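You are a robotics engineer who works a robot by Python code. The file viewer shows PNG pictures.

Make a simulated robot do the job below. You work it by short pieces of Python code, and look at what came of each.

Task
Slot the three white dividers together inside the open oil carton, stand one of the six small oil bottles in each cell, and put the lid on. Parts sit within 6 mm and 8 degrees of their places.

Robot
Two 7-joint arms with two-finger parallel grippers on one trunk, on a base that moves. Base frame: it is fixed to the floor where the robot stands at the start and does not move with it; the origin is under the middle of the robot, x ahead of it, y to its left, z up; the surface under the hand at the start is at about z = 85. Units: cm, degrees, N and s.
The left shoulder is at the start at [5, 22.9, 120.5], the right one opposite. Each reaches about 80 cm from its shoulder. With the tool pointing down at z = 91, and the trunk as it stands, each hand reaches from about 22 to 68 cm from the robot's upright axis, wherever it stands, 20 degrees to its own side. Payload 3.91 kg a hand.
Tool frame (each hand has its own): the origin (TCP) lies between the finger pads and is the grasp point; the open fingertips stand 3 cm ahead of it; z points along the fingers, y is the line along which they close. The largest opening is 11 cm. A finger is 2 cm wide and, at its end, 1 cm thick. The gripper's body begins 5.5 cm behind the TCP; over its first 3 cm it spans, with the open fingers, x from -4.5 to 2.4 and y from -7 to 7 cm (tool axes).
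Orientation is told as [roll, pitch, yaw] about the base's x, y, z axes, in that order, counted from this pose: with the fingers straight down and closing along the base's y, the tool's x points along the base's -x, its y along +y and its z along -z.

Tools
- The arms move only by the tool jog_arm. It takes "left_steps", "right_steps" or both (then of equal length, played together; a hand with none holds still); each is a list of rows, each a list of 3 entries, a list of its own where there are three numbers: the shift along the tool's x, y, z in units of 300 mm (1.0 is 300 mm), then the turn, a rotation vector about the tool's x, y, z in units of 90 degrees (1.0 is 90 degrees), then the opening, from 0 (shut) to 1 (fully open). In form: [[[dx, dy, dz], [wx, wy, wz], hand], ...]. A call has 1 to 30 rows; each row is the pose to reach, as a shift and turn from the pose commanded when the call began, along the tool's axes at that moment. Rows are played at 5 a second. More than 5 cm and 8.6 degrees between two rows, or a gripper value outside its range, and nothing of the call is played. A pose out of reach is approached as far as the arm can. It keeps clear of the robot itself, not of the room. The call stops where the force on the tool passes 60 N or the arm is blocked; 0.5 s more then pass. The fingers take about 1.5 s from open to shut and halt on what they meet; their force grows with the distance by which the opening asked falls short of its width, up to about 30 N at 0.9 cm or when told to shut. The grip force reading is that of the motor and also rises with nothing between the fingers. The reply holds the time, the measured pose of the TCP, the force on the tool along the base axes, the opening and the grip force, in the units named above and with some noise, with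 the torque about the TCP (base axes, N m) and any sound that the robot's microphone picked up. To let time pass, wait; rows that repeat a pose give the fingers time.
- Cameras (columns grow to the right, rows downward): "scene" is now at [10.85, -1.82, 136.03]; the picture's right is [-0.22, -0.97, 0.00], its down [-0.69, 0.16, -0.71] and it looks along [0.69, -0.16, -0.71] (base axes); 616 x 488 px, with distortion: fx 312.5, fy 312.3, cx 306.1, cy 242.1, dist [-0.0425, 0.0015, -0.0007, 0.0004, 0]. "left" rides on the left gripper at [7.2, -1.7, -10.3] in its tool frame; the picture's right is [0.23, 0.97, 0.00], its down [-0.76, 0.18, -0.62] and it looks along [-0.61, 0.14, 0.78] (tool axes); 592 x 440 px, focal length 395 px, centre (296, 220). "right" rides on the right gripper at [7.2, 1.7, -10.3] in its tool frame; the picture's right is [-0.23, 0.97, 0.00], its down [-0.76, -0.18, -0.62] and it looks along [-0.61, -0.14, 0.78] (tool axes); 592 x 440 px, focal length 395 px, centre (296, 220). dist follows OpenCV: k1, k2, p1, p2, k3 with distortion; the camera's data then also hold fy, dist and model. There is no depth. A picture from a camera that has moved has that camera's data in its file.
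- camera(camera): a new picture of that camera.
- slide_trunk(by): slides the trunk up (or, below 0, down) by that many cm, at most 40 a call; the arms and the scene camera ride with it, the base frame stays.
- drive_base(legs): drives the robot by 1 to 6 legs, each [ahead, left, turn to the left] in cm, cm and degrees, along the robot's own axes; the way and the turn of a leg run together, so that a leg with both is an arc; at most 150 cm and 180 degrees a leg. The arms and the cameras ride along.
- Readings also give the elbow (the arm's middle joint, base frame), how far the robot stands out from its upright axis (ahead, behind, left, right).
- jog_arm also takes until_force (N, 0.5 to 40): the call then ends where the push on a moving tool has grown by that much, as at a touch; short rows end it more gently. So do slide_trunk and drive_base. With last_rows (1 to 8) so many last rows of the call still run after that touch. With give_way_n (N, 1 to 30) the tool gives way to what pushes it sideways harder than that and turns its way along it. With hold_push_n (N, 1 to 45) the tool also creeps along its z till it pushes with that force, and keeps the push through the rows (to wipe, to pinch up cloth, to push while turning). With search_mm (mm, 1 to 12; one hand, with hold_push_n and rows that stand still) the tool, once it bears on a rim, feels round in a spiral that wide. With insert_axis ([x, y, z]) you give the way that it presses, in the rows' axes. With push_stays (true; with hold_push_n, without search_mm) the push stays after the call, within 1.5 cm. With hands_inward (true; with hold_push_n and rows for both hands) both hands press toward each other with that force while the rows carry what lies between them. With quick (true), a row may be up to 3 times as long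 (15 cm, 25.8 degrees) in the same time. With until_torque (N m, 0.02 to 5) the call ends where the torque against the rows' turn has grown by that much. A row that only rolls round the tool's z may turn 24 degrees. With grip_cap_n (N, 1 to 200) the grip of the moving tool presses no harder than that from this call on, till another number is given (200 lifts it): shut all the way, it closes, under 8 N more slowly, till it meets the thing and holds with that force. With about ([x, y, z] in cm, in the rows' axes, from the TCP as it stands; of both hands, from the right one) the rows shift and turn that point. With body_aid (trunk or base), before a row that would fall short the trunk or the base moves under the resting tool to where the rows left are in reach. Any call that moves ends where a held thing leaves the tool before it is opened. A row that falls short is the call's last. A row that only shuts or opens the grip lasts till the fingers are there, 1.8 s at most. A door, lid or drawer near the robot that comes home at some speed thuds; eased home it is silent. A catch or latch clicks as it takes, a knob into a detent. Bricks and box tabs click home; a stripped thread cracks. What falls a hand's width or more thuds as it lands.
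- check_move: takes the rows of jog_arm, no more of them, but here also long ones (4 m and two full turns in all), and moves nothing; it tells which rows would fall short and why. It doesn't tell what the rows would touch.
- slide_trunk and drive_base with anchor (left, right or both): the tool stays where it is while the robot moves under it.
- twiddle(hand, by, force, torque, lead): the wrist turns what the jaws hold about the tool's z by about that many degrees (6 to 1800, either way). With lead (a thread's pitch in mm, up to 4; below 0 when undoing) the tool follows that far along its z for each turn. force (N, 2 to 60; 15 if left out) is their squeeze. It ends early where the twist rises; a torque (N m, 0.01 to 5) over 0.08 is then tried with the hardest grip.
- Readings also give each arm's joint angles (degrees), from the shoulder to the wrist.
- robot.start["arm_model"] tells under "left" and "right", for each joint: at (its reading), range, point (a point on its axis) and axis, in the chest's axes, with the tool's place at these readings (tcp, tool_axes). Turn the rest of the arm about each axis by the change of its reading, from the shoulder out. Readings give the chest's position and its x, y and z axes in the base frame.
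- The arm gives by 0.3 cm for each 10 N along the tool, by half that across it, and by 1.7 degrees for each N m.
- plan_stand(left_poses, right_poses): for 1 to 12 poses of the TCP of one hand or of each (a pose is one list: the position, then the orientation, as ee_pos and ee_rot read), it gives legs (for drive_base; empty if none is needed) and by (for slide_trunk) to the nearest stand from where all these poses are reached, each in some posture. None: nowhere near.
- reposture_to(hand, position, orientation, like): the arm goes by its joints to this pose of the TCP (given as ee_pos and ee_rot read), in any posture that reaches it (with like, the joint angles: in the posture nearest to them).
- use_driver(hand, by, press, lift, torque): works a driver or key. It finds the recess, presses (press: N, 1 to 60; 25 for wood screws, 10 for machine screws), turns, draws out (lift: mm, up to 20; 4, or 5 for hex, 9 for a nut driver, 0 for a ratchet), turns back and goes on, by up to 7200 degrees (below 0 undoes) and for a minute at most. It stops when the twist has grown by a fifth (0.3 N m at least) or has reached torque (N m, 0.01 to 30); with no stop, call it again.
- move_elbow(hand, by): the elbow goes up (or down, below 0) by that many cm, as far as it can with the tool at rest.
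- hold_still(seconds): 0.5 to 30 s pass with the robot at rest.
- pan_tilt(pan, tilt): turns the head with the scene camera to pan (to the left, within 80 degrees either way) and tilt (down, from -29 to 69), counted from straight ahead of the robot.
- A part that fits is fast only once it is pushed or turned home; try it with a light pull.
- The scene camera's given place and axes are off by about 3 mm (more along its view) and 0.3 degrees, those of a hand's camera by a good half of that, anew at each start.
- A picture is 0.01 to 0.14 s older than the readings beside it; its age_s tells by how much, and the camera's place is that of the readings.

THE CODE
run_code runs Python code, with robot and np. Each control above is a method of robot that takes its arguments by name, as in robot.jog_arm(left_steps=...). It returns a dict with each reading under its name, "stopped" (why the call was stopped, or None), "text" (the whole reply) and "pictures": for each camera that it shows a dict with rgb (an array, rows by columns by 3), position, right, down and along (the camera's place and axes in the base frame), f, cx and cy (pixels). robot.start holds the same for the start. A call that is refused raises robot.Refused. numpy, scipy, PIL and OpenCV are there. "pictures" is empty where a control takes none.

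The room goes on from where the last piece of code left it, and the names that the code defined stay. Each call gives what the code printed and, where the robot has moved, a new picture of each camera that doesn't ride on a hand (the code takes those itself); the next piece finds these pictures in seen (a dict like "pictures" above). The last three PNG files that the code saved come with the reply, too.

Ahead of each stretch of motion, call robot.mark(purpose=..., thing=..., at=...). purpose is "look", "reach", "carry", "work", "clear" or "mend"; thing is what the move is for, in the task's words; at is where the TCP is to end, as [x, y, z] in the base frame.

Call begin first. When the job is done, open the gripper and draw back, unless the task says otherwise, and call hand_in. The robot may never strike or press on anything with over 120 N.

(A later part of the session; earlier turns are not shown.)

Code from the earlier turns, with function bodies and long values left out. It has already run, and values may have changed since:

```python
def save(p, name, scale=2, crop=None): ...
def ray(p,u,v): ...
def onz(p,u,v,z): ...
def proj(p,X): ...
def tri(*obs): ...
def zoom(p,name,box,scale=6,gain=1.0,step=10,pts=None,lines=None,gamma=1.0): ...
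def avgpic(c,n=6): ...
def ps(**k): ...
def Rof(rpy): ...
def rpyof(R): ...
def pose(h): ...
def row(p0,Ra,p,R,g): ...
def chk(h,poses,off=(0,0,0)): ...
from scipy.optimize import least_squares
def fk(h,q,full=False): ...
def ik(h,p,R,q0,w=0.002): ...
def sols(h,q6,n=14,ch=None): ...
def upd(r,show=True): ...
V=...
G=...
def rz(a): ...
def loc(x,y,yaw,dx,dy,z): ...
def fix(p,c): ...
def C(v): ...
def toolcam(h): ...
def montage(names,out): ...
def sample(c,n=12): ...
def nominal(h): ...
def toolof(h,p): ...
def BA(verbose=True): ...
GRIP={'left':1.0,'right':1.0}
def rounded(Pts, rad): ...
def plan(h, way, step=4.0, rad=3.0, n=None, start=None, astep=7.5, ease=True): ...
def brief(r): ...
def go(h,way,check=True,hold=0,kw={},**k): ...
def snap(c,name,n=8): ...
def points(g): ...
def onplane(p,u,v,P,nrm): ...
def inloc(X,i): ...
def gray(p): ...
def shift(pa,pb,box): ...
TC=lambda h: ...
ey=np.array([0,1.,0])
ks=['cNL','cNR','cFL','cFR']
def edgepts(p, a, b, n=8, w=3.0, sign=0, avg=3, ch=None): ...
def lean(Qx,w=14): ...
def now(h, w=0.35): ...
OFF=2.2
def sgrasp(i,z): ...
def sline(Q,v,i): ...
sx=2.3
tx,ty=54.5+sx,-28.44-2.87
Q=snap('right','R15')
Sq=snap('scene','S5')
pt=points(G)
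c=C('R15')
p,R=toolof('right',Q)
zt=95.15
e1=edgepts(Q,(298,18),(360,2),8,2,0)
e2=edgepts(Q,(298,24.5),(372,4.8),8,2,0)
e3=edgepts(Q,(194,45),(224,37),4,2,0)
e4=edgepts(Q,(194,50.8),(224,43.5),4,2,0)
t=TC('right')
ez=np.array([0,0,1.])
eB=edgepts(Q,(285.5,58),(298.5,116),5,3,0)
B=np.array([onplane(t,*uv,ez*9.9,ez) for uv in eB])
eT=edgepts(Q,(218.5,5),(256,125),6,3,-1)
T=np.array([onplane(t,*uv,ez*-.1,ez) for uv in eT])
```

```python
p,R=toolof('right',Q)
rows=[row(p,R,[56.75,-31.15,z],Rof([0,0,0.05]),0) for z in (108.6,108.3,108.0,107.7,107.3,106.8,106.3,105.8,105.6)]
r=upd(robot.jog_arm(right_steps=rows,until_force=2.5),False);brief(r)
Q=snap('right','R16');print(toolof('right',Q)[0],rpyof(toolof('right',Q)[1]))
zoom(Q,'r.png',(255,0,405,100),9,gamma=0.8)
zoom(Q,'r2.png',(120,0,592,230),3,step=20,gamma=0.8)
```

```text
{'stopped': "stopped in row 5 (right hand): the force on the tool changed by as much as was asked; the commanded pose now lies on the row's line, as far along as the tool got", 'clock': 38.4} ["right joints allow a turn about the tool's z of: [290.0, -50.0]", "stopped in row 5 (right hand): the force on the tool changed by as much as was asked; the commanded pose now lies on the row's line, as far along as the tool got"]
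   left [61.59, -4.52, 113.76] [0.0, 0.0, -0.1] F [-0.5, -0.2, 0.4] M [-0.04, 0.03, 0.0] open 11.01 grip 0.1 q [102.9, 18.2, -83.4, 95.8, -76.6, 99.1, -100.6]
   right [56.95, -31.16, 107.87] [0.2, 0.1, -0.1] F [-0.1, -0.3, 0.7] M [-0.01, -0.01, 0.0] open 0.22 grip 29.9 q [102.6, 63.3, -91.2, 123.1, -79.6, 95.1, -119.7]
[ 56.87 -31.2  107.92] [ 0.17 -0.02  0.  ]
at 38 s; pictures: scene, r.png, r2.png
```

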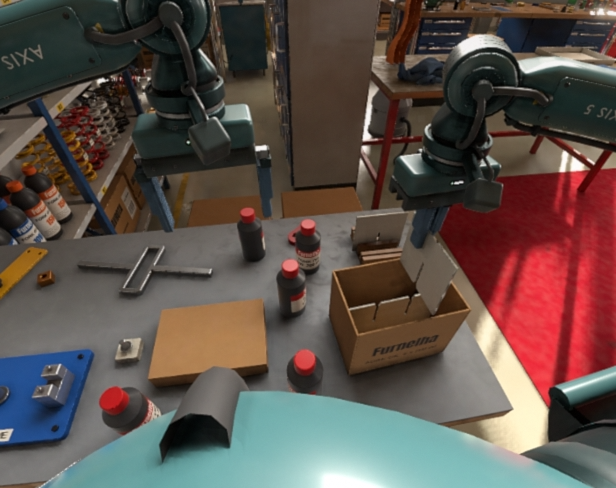

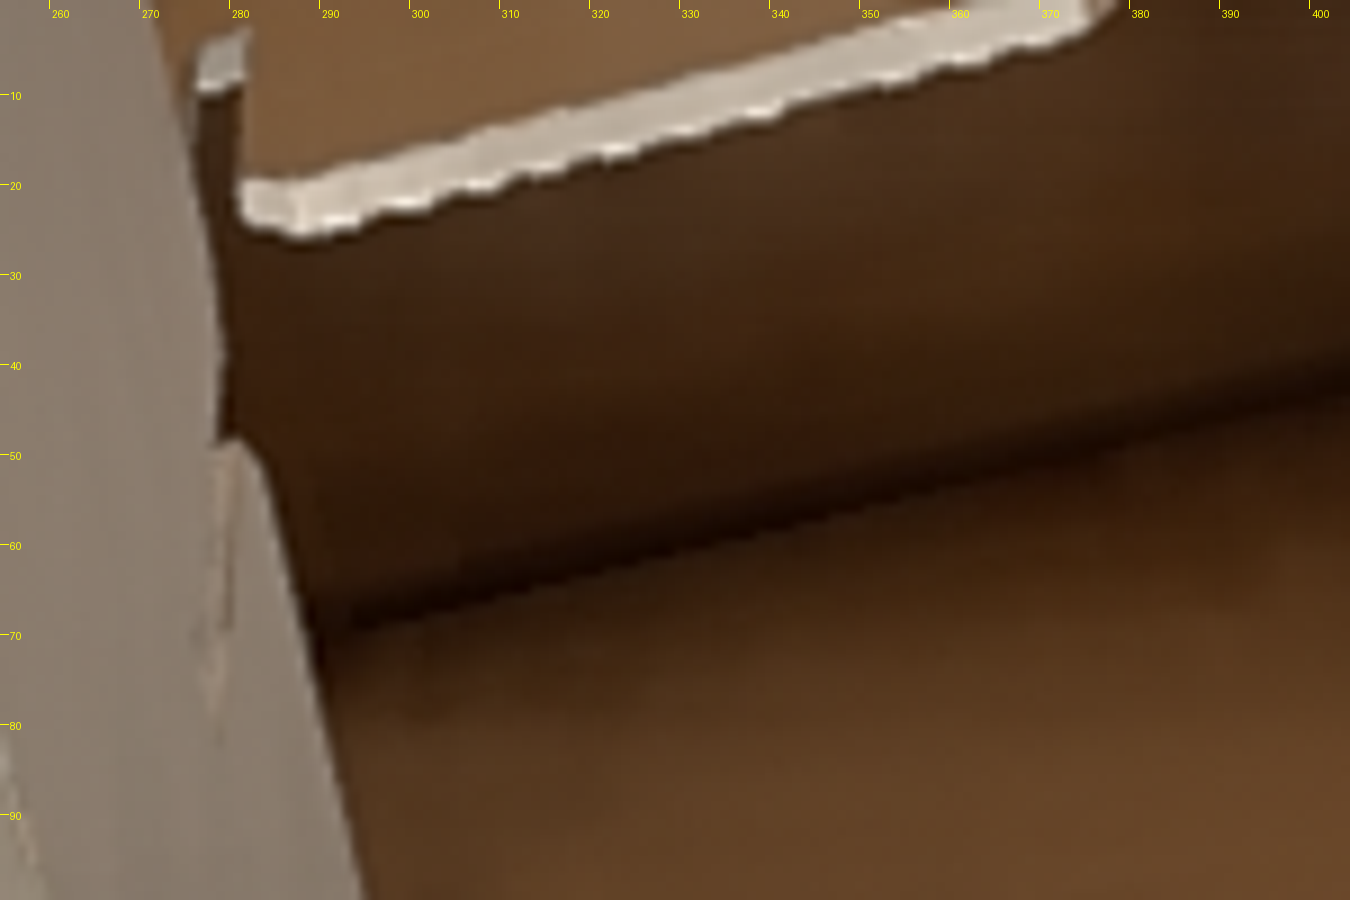

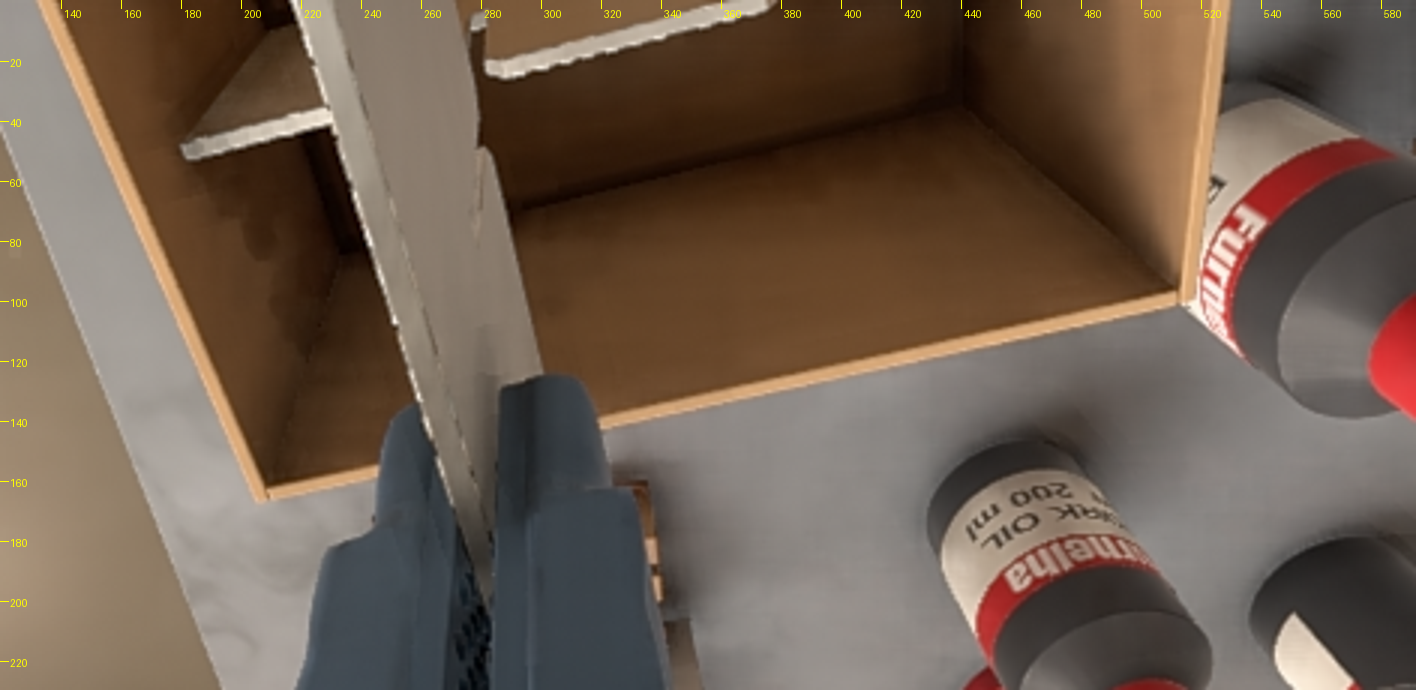

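```python
def carton_fit(v,segs,Lc=17.3,Wc=11.66,t=0.26,show=False,g0=None):
    # fit carton x,y,yaw and rim z in this view's frame from rim edges; segs: list of (name,s0,s1)
    Qx=V[v][1];c=C(v)
    def seg(nm,x):
        cx,cy,yaw,z=x;o=0 if nm[1]=='o' else t
        a={'F':((Wc/2-o,-Lc/2+o),(Wc/2-o,Lc/2-o)),'N':((-Wc/2+o,-Lc/2+o),(-Wc/2+o,Lc/2-o)),'R':((-Wc/2+o,-Lc/2+o),(Wc/2-o,-Lc/2+o)),'L':((-Wc/2+o,Lc/2-o),(Wc/2-o,Lc/2-o))}[nm[0]]
        return [loc(cx,cy,yaw,*q,z) for q in a]
    x=np.array(g0 if g0 is not None else [54.5,-28.3,0.1,98.05])
    for it,w in enumerate((None,1.8,1.5)):
        pts=[]
        for nm,s0,s1 in segs:
            A,B=seg(nm,x);a,b=proj(c,[A+(B-A)*s0,A+(B-A)*s1])
            if w is None:
                if nm[1]!='o': continue
                # first pass: outer edges by the change from brown to grey
                e=edgepts(Qx,a,b,6,5,0)
                tt=(b-a)/np.linalg.norm(b-a);nr=np.array([-tt[1],tt[0]]);cen=proj(c,[[x[0],x[1],x[3]]])[0]
                sg=1 if (a-cen)@nr>0 else -1
                e=edgepts(Qx,a,b,6,6,sg,ch=(-1,0,1))
            else: e=edgepts(Qx,a,b,6,w,0)
            pts.append((nm,e))
        def f(x):
            res=[]
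            for nm,e in pts:
                a,b=proj(c,seg(nm,x));tt=(b-a)/np.linalg.norm(b-a);res.append((e-a)@np.array([-tt[1],tt[0]]))
            return np.r_[np.concatenate(res),(x[3]-98.05)/0.5]
        s=least_squares(f,x,loss='soft_l1',f_scale=0.5);x=s.x
    if show: zoom(Qx,'fit.png',(0,0,592,300),2,step=40,gamma=0.8,pts=np.vstack([e for _,e in pts]))
    p,R=toolof(V[v][0],Qx)
    rel=rz(-x[2])@(p-[x[0],x[1],x[3]])
    print(v,'carton',x,'rms',np.sqrt(np.mean(s.fun**2)).round(2),'TCP rel. to rim centre',rel,'rot',rpyof(R)-[0,0,x[2]])
    return x,rel
sg=[('Fo',.45,.95),('Fi',.45,.95),('Ro',.55,.95),('Ri',.55,.95),('Lo',.72,.82),('Li',.72,.95)]
carton_fit('R15',sg);x16,rel=carton_fit('R16',sg,show=True)
def longrel(v,x,segs,zt=-2.85):
    c=C(v);Qx=V[v][1];out=[]
    for y0,y1 in segs:
        for o in(-.15,.15):
            a,b=proj(c,[loc(x[0],x[1],x[2],o+.04,y,x[3]+zt) for y in(y0,y1)])
            e=edgepts(Qx,a,b,5,2.2,0);out.append([(rz(-x[2])@(onz(c,*uv,x[3]+zt)-[x[0],x[1],0]))[0] for uv in e])
    print(np.array(out).round(2),'mean',np.mean(out).round(3))
longrel('R16',x16,[(-7.9,-6.2),(-1.8,0.8)])
c=C('R16')
for n,uv,z in[('right end',(180.8,50.2),-2.85),('L flare',(375.2,0.8),-2.85),('R flare top',(288,22.7),-2.85),('slot left wall',(281.2,22),-3.65),('bottom left',(281.8,5.8),-8),('bottom right',(276.3,7.5),-8)]:
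    print(n,rz(-x16[2])@(onz(c,*uv,x16[3]+z)-[x16[0],x16[1],0]))
```

```text
R15 carton [ 54.47 -28.28   0.19  98.18] rms 0.3 TCP rel. to rim centre [ 2.15 -2.98 10.64] rot [ 0.18  0.06 -0.08]
R16 carton [ 54.5  -28.36   0.16  98.09] rms 0.19 TCP rel. to rim centre [ 2.36 -2.84  9.83] rot [ 0.17 -0.02 -0.16]
[[-0.11 -0.09 -0.1  -0.09 -0.11]
 [ 0.21  0.21  0.21  0.2   0.21]
 [-0.08 -0.1  -0.08 -0.08 -0.1 ]
 [ 0.2   0.21  0.21  0.21  0.18]] mean 0.056
right end [ 0.04 -8.32 95.24]
L flare [ 0.1   2.31 95.24]
R flare top [ 0.06 -2.28 95.24]
slot left wall [ 0.11 -2.67 94.44]
bottom left [ 0.08 -2.72 90.09]
bottom right [ 0.09 -3.08 90.09]
at 38 s; pictures: fit.png
```

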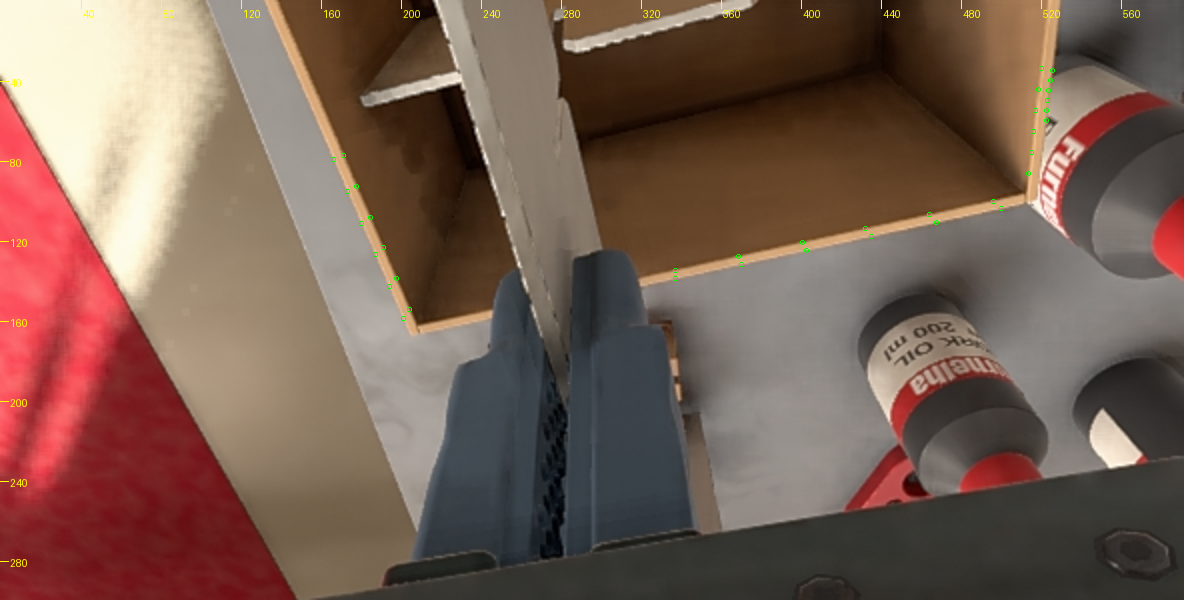

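```python
p,R=toolof('right',Q);Rt=Rof([0,0,0.12])
rows=[row(p,R,p+[-0.10,-0.04,dz],Rt,0) for dz in (0.15,0.15,0.0,-0.2,-0.45,-0.8,-1.25,-1.7,-2.1,-2.3)]
r=upd(robot.jog_arm(right_steps=rows,until_force=2.5),False);brief(r)
Q=snap('right','R17')
sg=[('Fo',.5,.95),('Fi',.5,.95),('Ro',.55,.95),('Ri',.55,.95),('Lo',.72,.82),('Li',.72,.95)]
x17,rel=carton_fit('R17',sg,show=True);longrel('R17',x17,[(-7.9,-6.2),(-1.8,0.8)])
zoom(Q,'r.png',(255,0,405,100),9,gamma=0.8)
```

```text
{'stopped': None, 'clock': 40.7} ["right joints allow a turn about the tool's z of: [290.0, -50.0]"]
   left [61.61, -4.52, 113.76] [0.0, 0.0, -0.1] F [-0.5, 0.3, 0.7] M [0.0, -0.02, 0.04] open 11.01 grip 0.0 q [102.9, 18.2, -83.4, 95.8, -76.6, 99.1, -100.6]
   right [56.82, -31.32, 105.64] [0.2, 0.0, -0.1] F [0.8, 0.0, 0.2] M [0.03, -0.02, 0.01] open 0.22 grip 30.5 q [99.7, 64.0, -92.5, 124.1, -82.8, 92.6, -119.7]
R17 carton [ 54.52 -28.21   0.23  98.07] rms 0.24 TCP rel. to rim centre [ 2.28 -2.97  7.52] rot [ 0.21 -0.01 -0.16]
[[-0.08 -0.1  -0.1  -0.1  -0.09]
 [ 0.19  0.2   0.19  0.21  0.2 ]
 [-0.09 -0.09 -0.07 -0.09 -0.1 ]
 [ 0.2   0.21  0.2   0.19  0.2 ]] mean 0.055
at 41 s; pictures: scene, fit.png, r.png
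```

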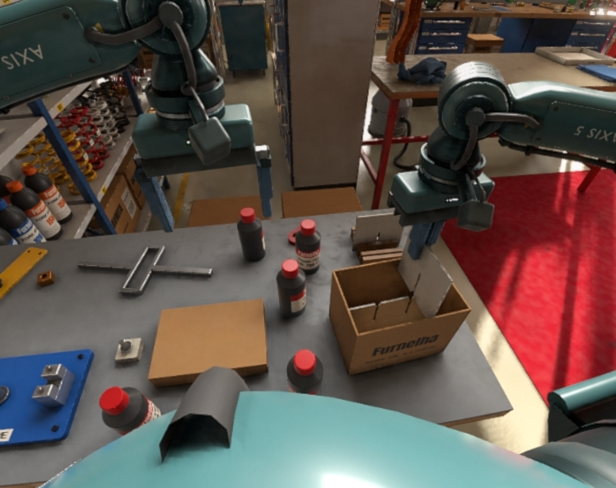

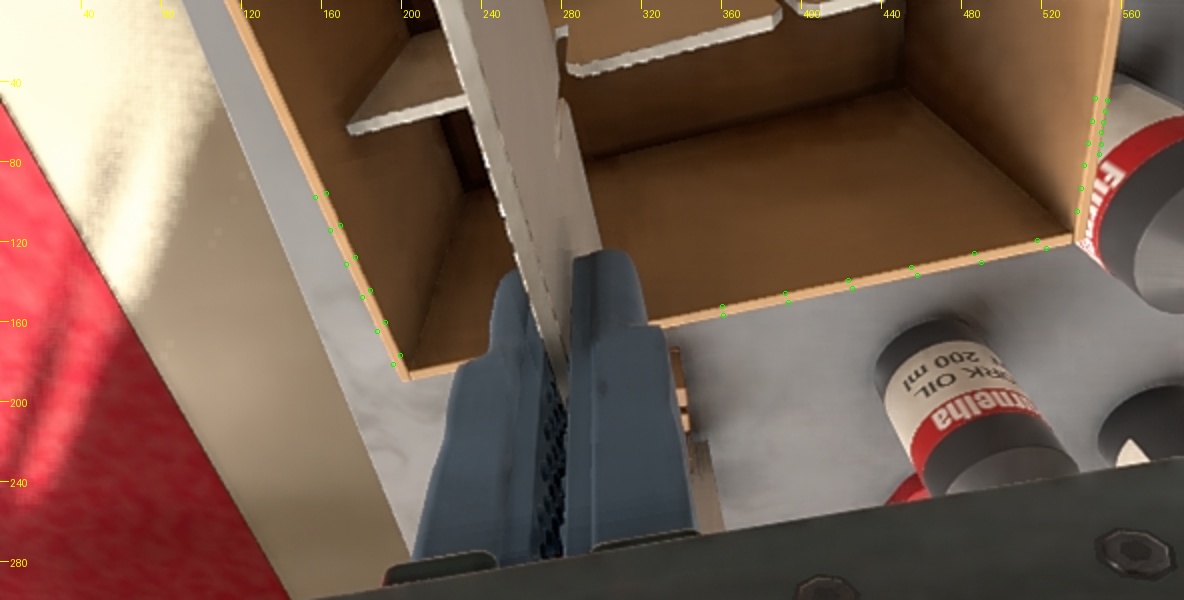

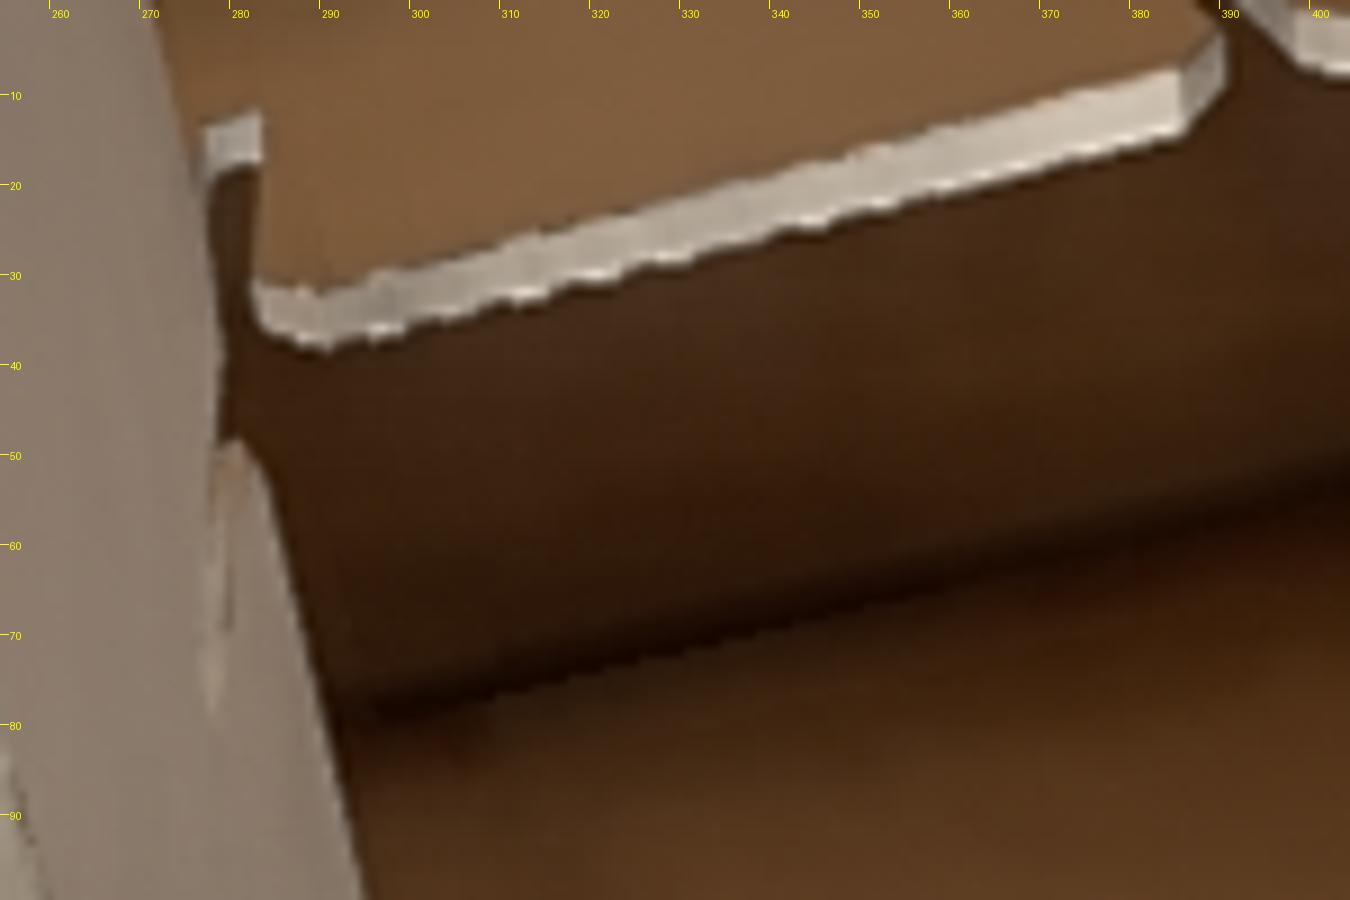

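```python
p,R=toolof('right',Q)
dz=list(np.arange(0.3,2.0,0.35))+list(np.arange(2.2,9.8,0.47))+[10.0,10.2,10.33,10.46,10.58,10.7,10.8]
print(len(dz))
rows=[row(p,R,p+[0.02,0.05+0.003*d,-d],R,0) for d in dz]
r=upd(robot.jog_arm(right_steps=rows,until_force=4.0),False);brief(r)
Q=snap('right','R18');Sq=snap('scene','S6')
zoom(Q,'r.png',(0,0,592,440),2,step=40,gamma=0.8)
zoom(Sq,'s.png',(322,230,492,380),7,gamma=0.8)
```

```text
29
{'stopped': "stopped in row 29 (right hand): the force on the tool changed by as much as was asked; the commanded pose now lies on the row's line, as far along as the tool got", 'clock': 47.2} ["right joints allow a turn about the tool's z of: [290.0, -50.0]", "stopped in row 29 (right hand): the force on the tool changed by as much as was asked; the commanded pose now lies on the row's line, as far along as the tool got"]
   left [61.6, -4.51, 113.76] [0.0, 0.0, -0.1] F [-0.7, -1.2, 0.4] M [0.02, 0.01, -0.02] open 11.01 grip 0.0 q [102.7, 18.2, -83.5, 95.9, -76.7, 98.9, -100.5]
   right [56.64, -31.32, 95.15] [0.2, 0.0, -0.1] F [-0.9, 0.2, 0.5] M [-0.01, -0.03, 0.0] open 0.22 grip 29.6 q [87.3, 63.1, -100.1, 123.3, -97.9, 80.1, -118.9]
at 47 s; pictures: scene, r.png, s.png
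```

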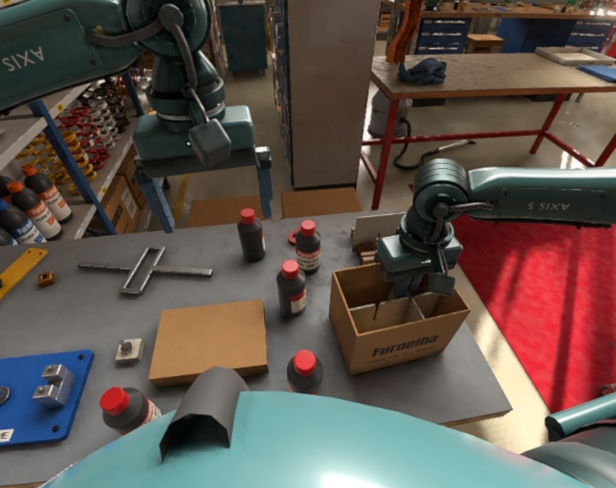

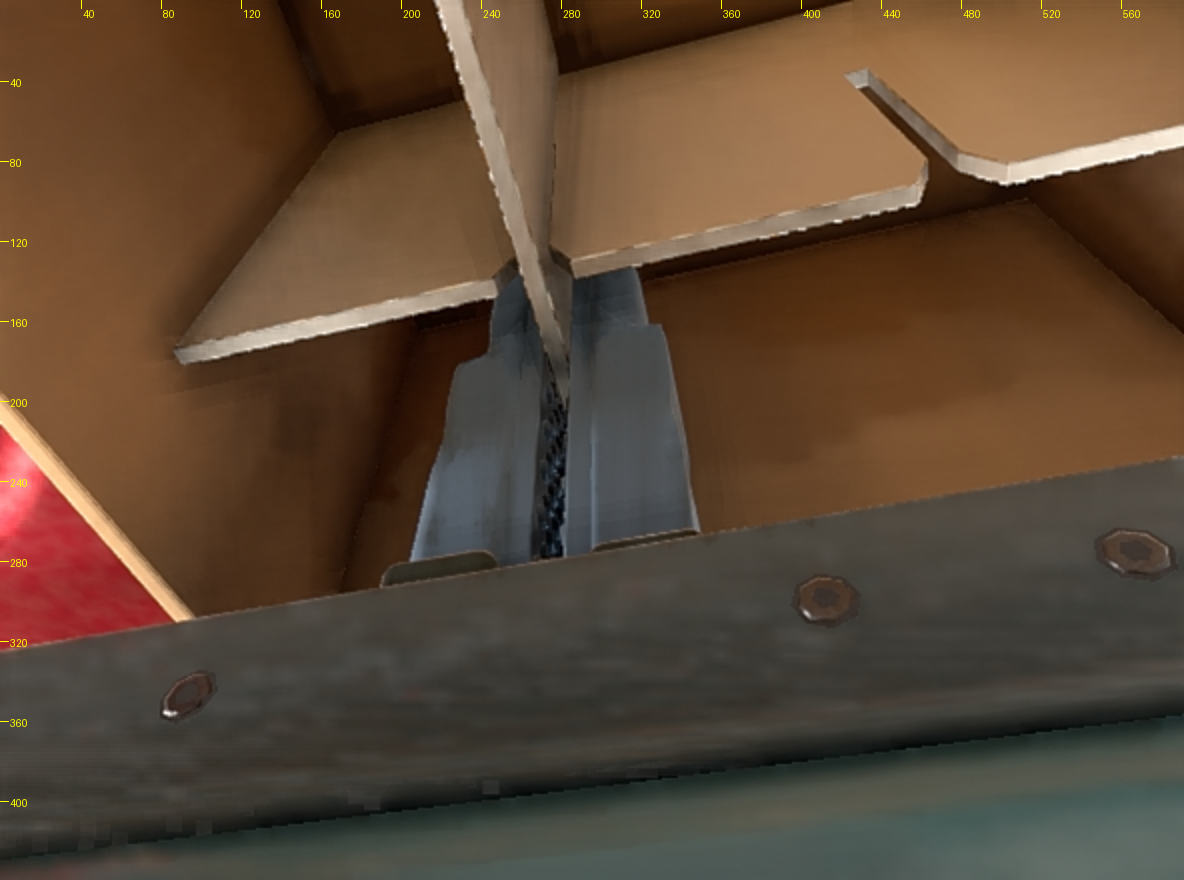

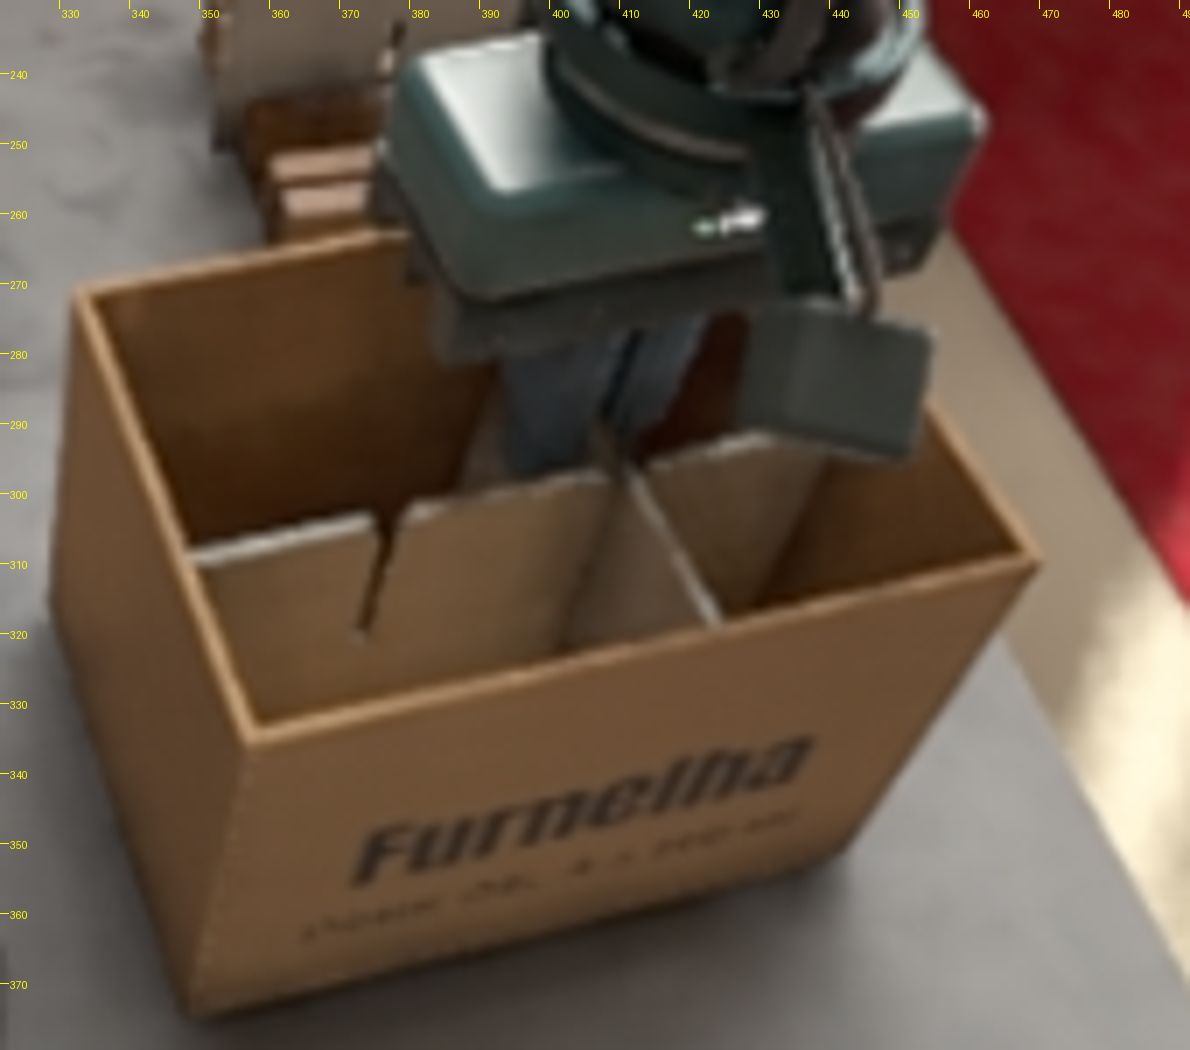

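```python
p,R=now('right');SH1=p.copy()
robot.mark(purpose='clear',thing='first short white divider',at=[p[0],p[1],104])
GRIP['right']=1.3/11
rows,poses=plan('right',[([p[0],p[1],100],R,2.6/11),([p[0],p[1],104.5],R,None),(sgrasp(2,104.5)+[0.08,0,0],[0,0,-90],None),(sgrasp(2,100.3)+[0.08,0,0],[0,0,-95],None)],step=2.6,rad=[0.5,3,3])
rows=[[[0,0,0],[0,0,0],1.3/11]]+rows
print(robot.check_move(right_steps=rows)['text'],len(rows))
robot.mark(purpose='reach',thing='second short white divider',at=list(sgrasp(2,95.1)))
r=upd(robot.jog_arm(right_steps=rows),False);GRIP['right']=rows[-1][2];brief(r)
Q=snap('right','R19');pt=points(G);p,R=toolof('right',Q);print(p,rpyof(R))
zoom(Q,'r.png',(0,0,592,440),2,step=40,gamma=0.8,lines=[proj(C('R19'),[pt['d%dR'%i],(pt['d%dR'%i]+pt['d%dL'%i])/2]) for i in (2,)])
e,Wl=sline(Q,'R19',2);print(Wl)
```

```text
every row is in reach 20
{'stopped': None, 'clock': 52.0} ["right joints allow a turn about the tool's z of: [220.0, -110.0]"]
   left [61.6, -4.53, 113.76] [0.0, 0.0, -0.1] F [-0.2, 0.6, -0.3] M [0.03, 0.0, 0.0] open 11.01 grip 0.1 q [103.0, 18.2, -83.4, 95.8, -76.5, 99.2, -100.6]
   right [74.21, -36.58, 100.22] [-0.1, -0.1, -94.4] F [-0.1, 0.5, -0.8] M [0.0, 0.0, 0.01] open 2.61 grip 0.0 q [92.8, 46.7, -96.5, 78.5, -87.3, 86.1, -53.8]
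[ 74.22 -36.56 100.24] [ -0.03  -0.09 -94.61]
[[-0.09  1.34 95.3 ]
 [-0.09  0.46 95.3 ]
 [-0.08 -0.48 95.3 ]
 [-0.07 -1.49 95.3 ]
 [-0.08 -2.6  95.3 ]
 [-0.08 -3.8  95.3 ]]
at 52 s; pictures: scene, r.png
```

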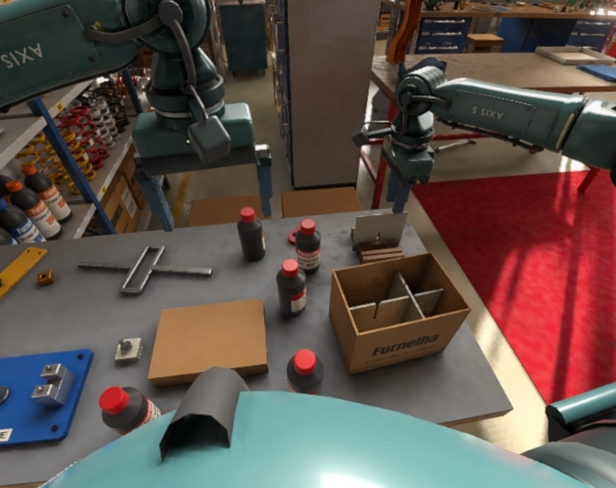

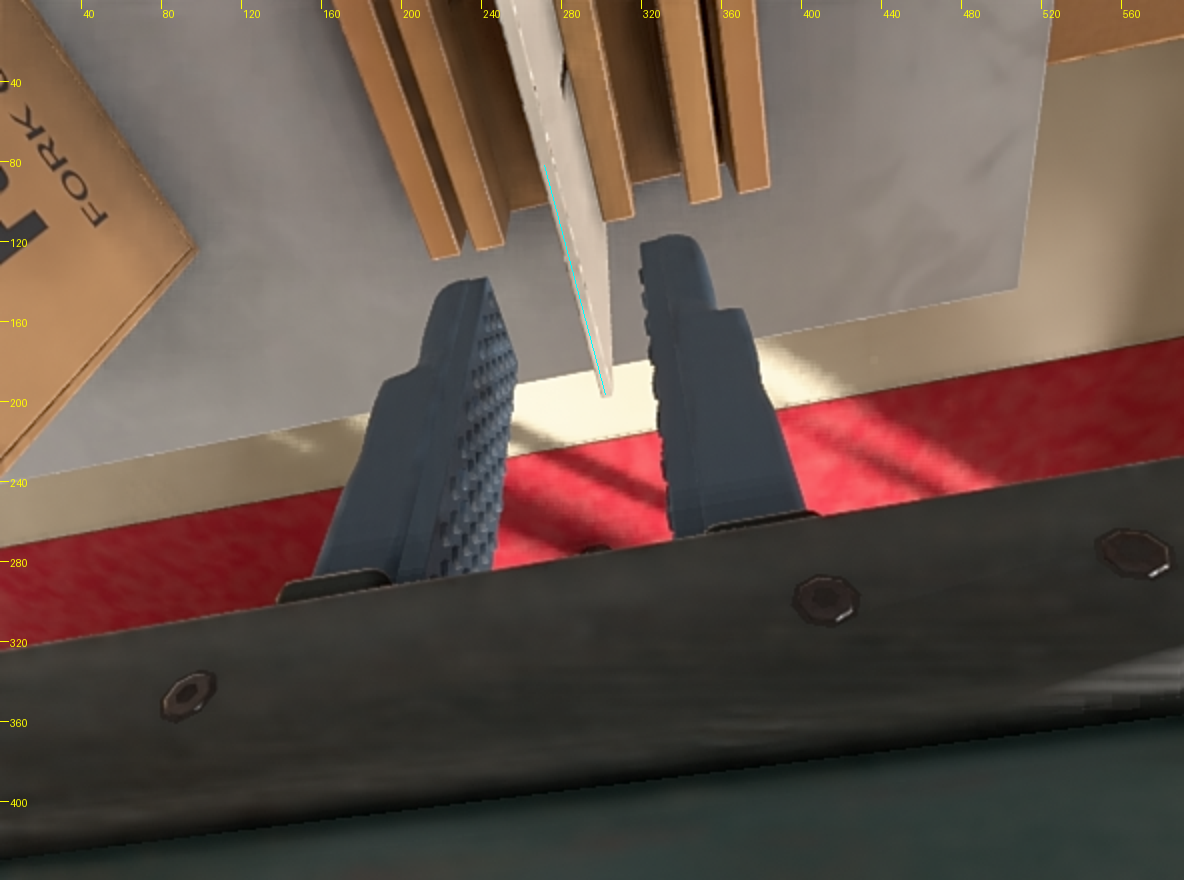

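```python
pn,Rn=now('right');dx=np.mean(Wl[:,0])+0.15
tg=loc(G['d2x'],G['d2y'],G['d2yaw'],dx,-OFF,95.1)+(pn-p)*[1,1,0.5];print(tg)
rows,_=plan('right',[(tg,[0,0,-94.85],1.6/11)],step=1.8)
rows.append([rows[-1][0],rows[-1][1],1.6/11]);rows.append([rows[-1][0],rows[-1][1],0.0])
r=upd(robot.jog_arm(right_steps=rows),False);GRIP['right']=0;brief(r)
Q=snap('right','R20');zoom(Q,'r0.png',(240,0,320,130),6,step=20,gamma=0.8)
if 0.15<r['right_opening']<0.35:
    p,R=now('right');sx=2.25
    tx,ty=54.52+sx,-25.45
    robot.mark(purpose='carry',thing='second short white divider',at=[tx,ty,95.1])
    r=go('right',[([p[0],p[1],100],R,None),([p[0],p[1],104],R,None),([p[0]-1,p[1]+.4,111],[0,0,-72],None),([tx,ty,111],[0,0,-5],None),([tx,ty,108.7],[0,0,0.15],None)],step=2.8,rad=[1,1,3,2],hold=1)
    Q=snap('right','R21')
    zoom(Q,'r.png',(0,0,592,300),2,step=40,gamma=0.8)
    zoom(Q,'r2.png',(255,0,390,95),10,gamma=0.8)
```

```text
[ 74.15 -36.76  95.09]
{'stopped': None, 'clock': 53.9} ["right joints allow a turn about the tool's z of: [220.0, -110.0]"]
   left [61.6, -4.52, 113.76] [0.0, 0.0, -0.1] F [-0.3, 0.9, -0.6] M [-0.01, 0.01, -0.01] open 11.01 grip 0.0 q [103.0, 18.2, -83.4, 95.8, -76.5, 99.2, -100.6]
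   right [74.17, -36.75, 95.15] [-0.1, -0.1, -95.0] F [-0.2, -0.1, 0.1] M [-0.02, 0.02, 0.04] open 0.23 grip 30.4 q [87.5, 46.0, -97.6, 77.2, -89.6, 80.6, -53.8]
{'stopped': None, 'clock': 57.9} ["right joints allow a turn about the tool's z of: [280.0, -60.0]"]
   left [61.62, -4.53, 113.73] [0.0, 0.0, -0.1] F [-0.5, -0.1, -0.2] M [0.02, -0.02, -0.01] open 11.01 grip 0.1 q [102.7, 18.2, -83.6, 95.9, -76.7, 98.9, -100.5]
   right [56.75, -25.41, 108.84] [-0.2, 0.0, -0.1] F [-0.3, 0.4, -0.7] M [0.0, 0.01, 0.01] open 0.23 grip 29.9 q [100.7, 53.0, -87.7, 122.9, -78.7, 95.6, -109.5]
   tool by camera [ 56.72 -25.43 108.79] [-0.13 -0.01 -0.03] 19 rows
at 58 s; pictures: scene, r0.png, r.png, r2.png
```

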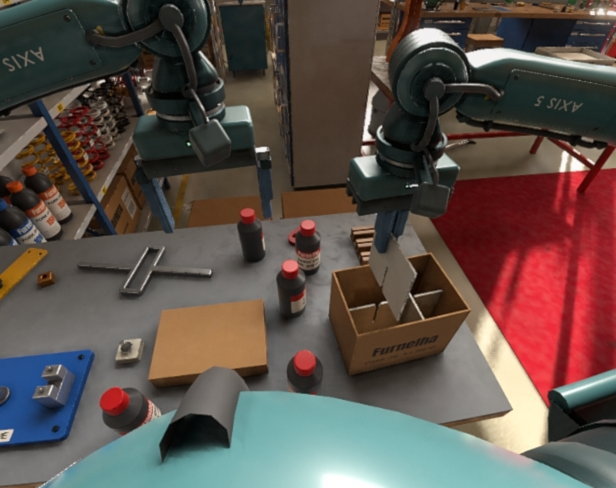

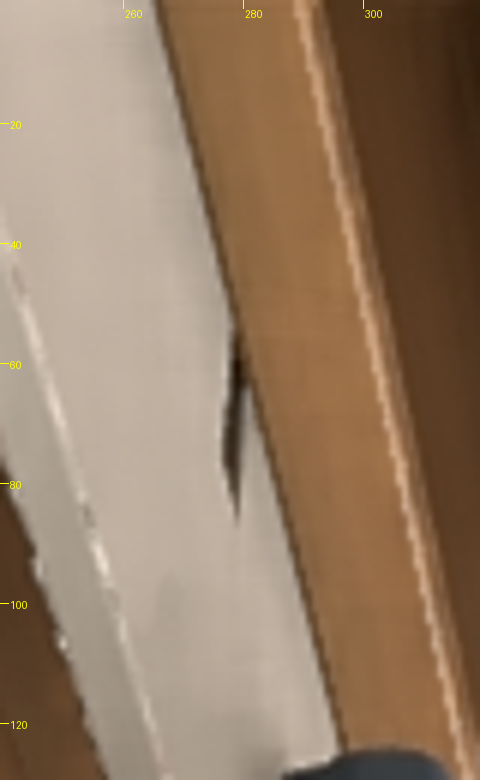

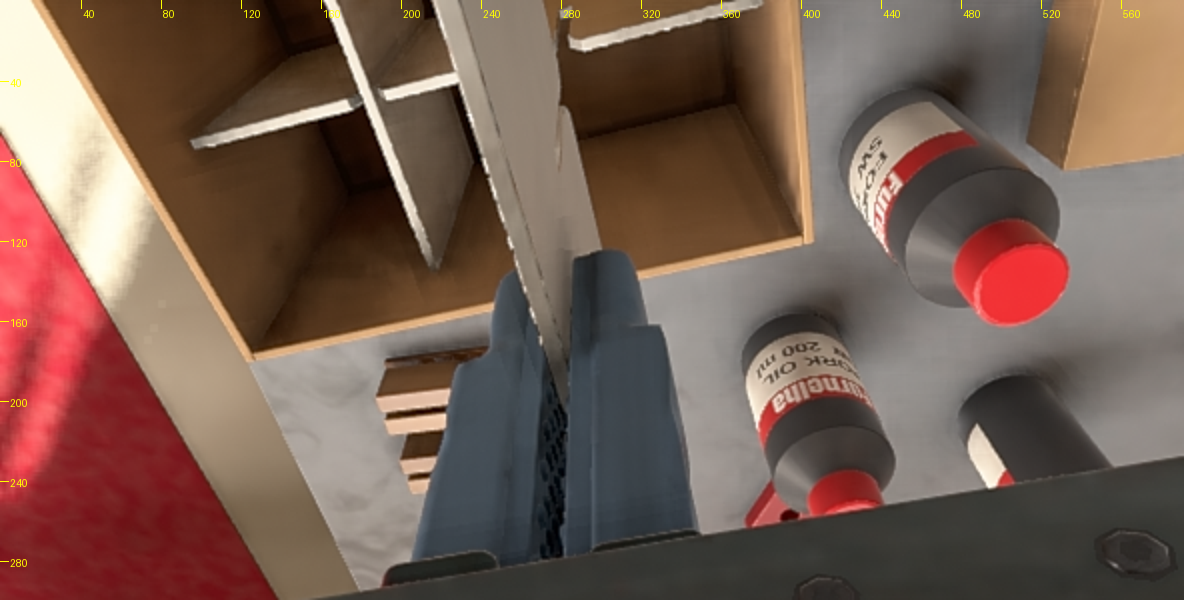

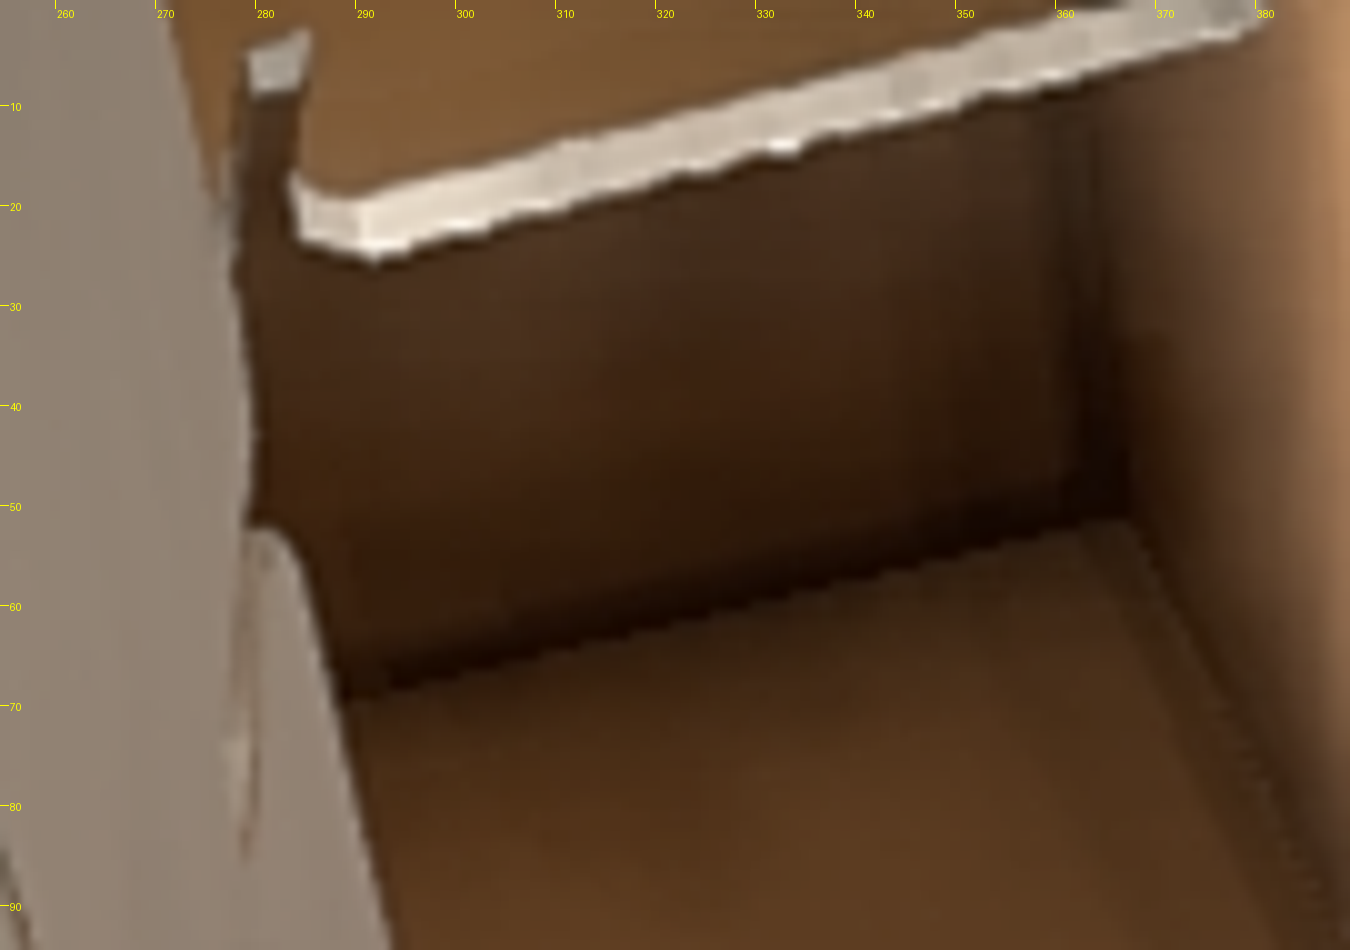

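```python
sg=[('Fo',.05,.35),('Fi',.05,.35),('Fo',.75,.95),('Fi',.75,.95),('Ro',.55,.95),('Ri',.55,.95),('Lo',.62,.95),('Li',.62,.95)]
x21,rel=carton_fit('R21',sg,show=True);longrel('R21',x21,[(-7.9,-4),(3.8,6.8)])
c=C('R21')
for n,uv,z in[('right end',(95.5,72.3),-2.85),('flare top',(291,22.2),-2.85),('slot left wall',(284,20.3),-3.65),('bottom left',(285.2,5),-8),('bottom right',(279.3,7),-8)]:
    print(n,rz(-x21[2])@(onz(c,*uv,x21[3]+z)-[x21[0],x21[1],0]))
t=TC('right')
for n,uv,z in[('far wall flare start',(282,52.3),9.1),('far flare corner',(285,56.5),9.9),('slot top near',(276.4,73.5),4.8),('slot top far',(279,85.5),4.8)]:
    print(n,onplane(t,*uv,ez*z,ez))
eB=edgepts(Q,(286,62),(298.5,116),5,3,0);print('bottom +y edge',np.array([onplane(t,*uv,ez*9.9,ez) for uv in eB])[:,1])
```

```text
R21 carton [ 54.48 -28.24   0.08  98.09] rms 0.18 TCP rel. to rim centre [ 2.18  2.78 10.62] rot [-0.05 -0.03 -0.05]
[[-0.11 -0.11 -0.11 -0.12 -0.12]
 [ 0.19  0.19  0.19  0.18  0.2 ]
 [-0.11 -0.11 -0.1  -0.1  -0.1 ]
 [ 0.19  0.19  0.19  0.19  0.19]] mean 0.041
right end [ 0.04 -8.36 95.24]
flare top [ 0.05  3.41 95.24]
slot left wall [ 0.03  3.01 94.44]
bottom left [ 0.03  3.01 90.09]
bottom right [ 0.05  2.6  90.09]
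far wall flare start [1.88 0.17 9.1 ]
far flare corner [1.45 0.19 9.9 ]
slot top near [2.34 0.16 4.8 ]
slot top far [1.88 0.14 4.8 ]
bottom +y edge [0.17 0.17 0.16 0.16 0.16]
at 58 s; pictures: fit.png
```

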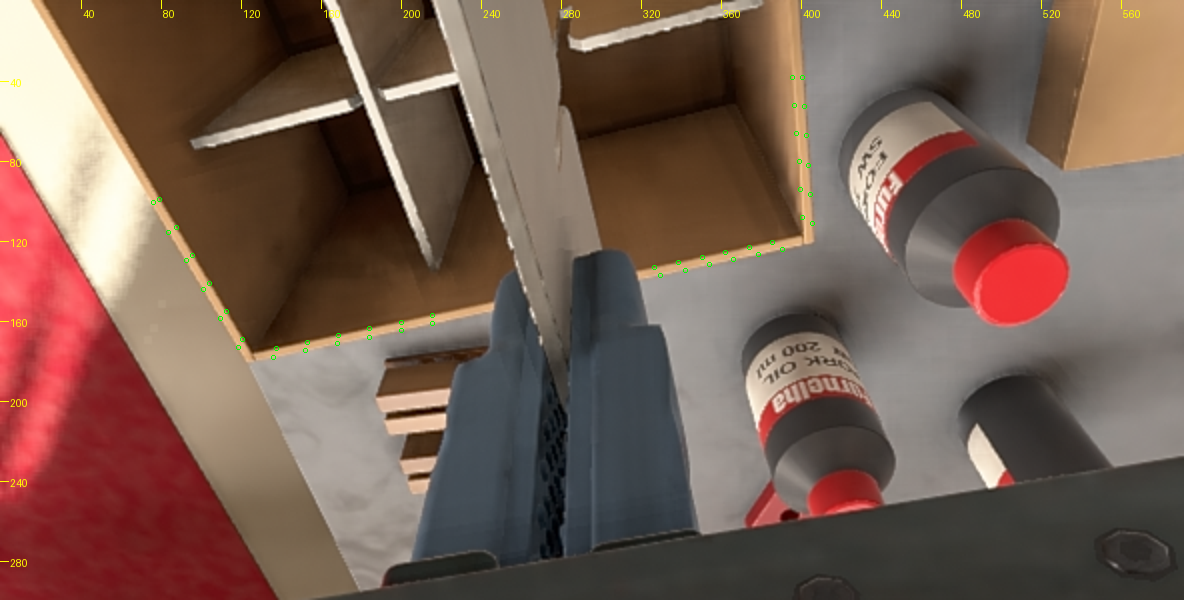

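```python
p,R=toolof('right',Q)
dz=[0.25,0.55,0.9]+list(0.9+0.53*np.arange(1,24))+[13.35,13.55,13.72,13.9]
rows=[row(p,R,p+[-0.10,0.02,-d],R,0) for d in dz]
r=upd(robot.jog_arm(right_steps=rows,until_force=4.0),False);brief(r)
Q=snap('right','R22')
zoom(Q,'r.png',(0,0,592,440),2,step=40,gamma=0.8)
```

```text
{'stopped': "stopped in row 30 (right hand): the force on the tool changed by as much as was asked; the commanded pose now lies on the row's line, as far along as the tool got", 'clock': 64.8} ["right joints allow a turn about the tool's z of: [280.0, -60.0]", "stopped in row 30 (right hand): the force on the tool changed by as much as was asked; the commanded pose now lies on the row's line, as far along as the tool got"]
   left [61.6, -4.52, 113.75] [0.0, 0.0, -0.1] F [0.3, 0.5, -0.2] M [0.04, 0.0, 0.0] open 11.01 grip 0.1 q [102.6, 18.2, -83.6, 96.0, -76.8, 98.8, -100.5]
   right [56.64, -25.45, 94.95] [-0.2, -0.1, -0.2] F [-0.5, 0.1, 0.2] M [-0.01, -0.01, 0.0] open 0.23 grip 29.5 q [85.0, 52.8, -98.0, 123.3, -99.3, 81.7, -108.7]
at 65 s; pictures: scene, r.png
```

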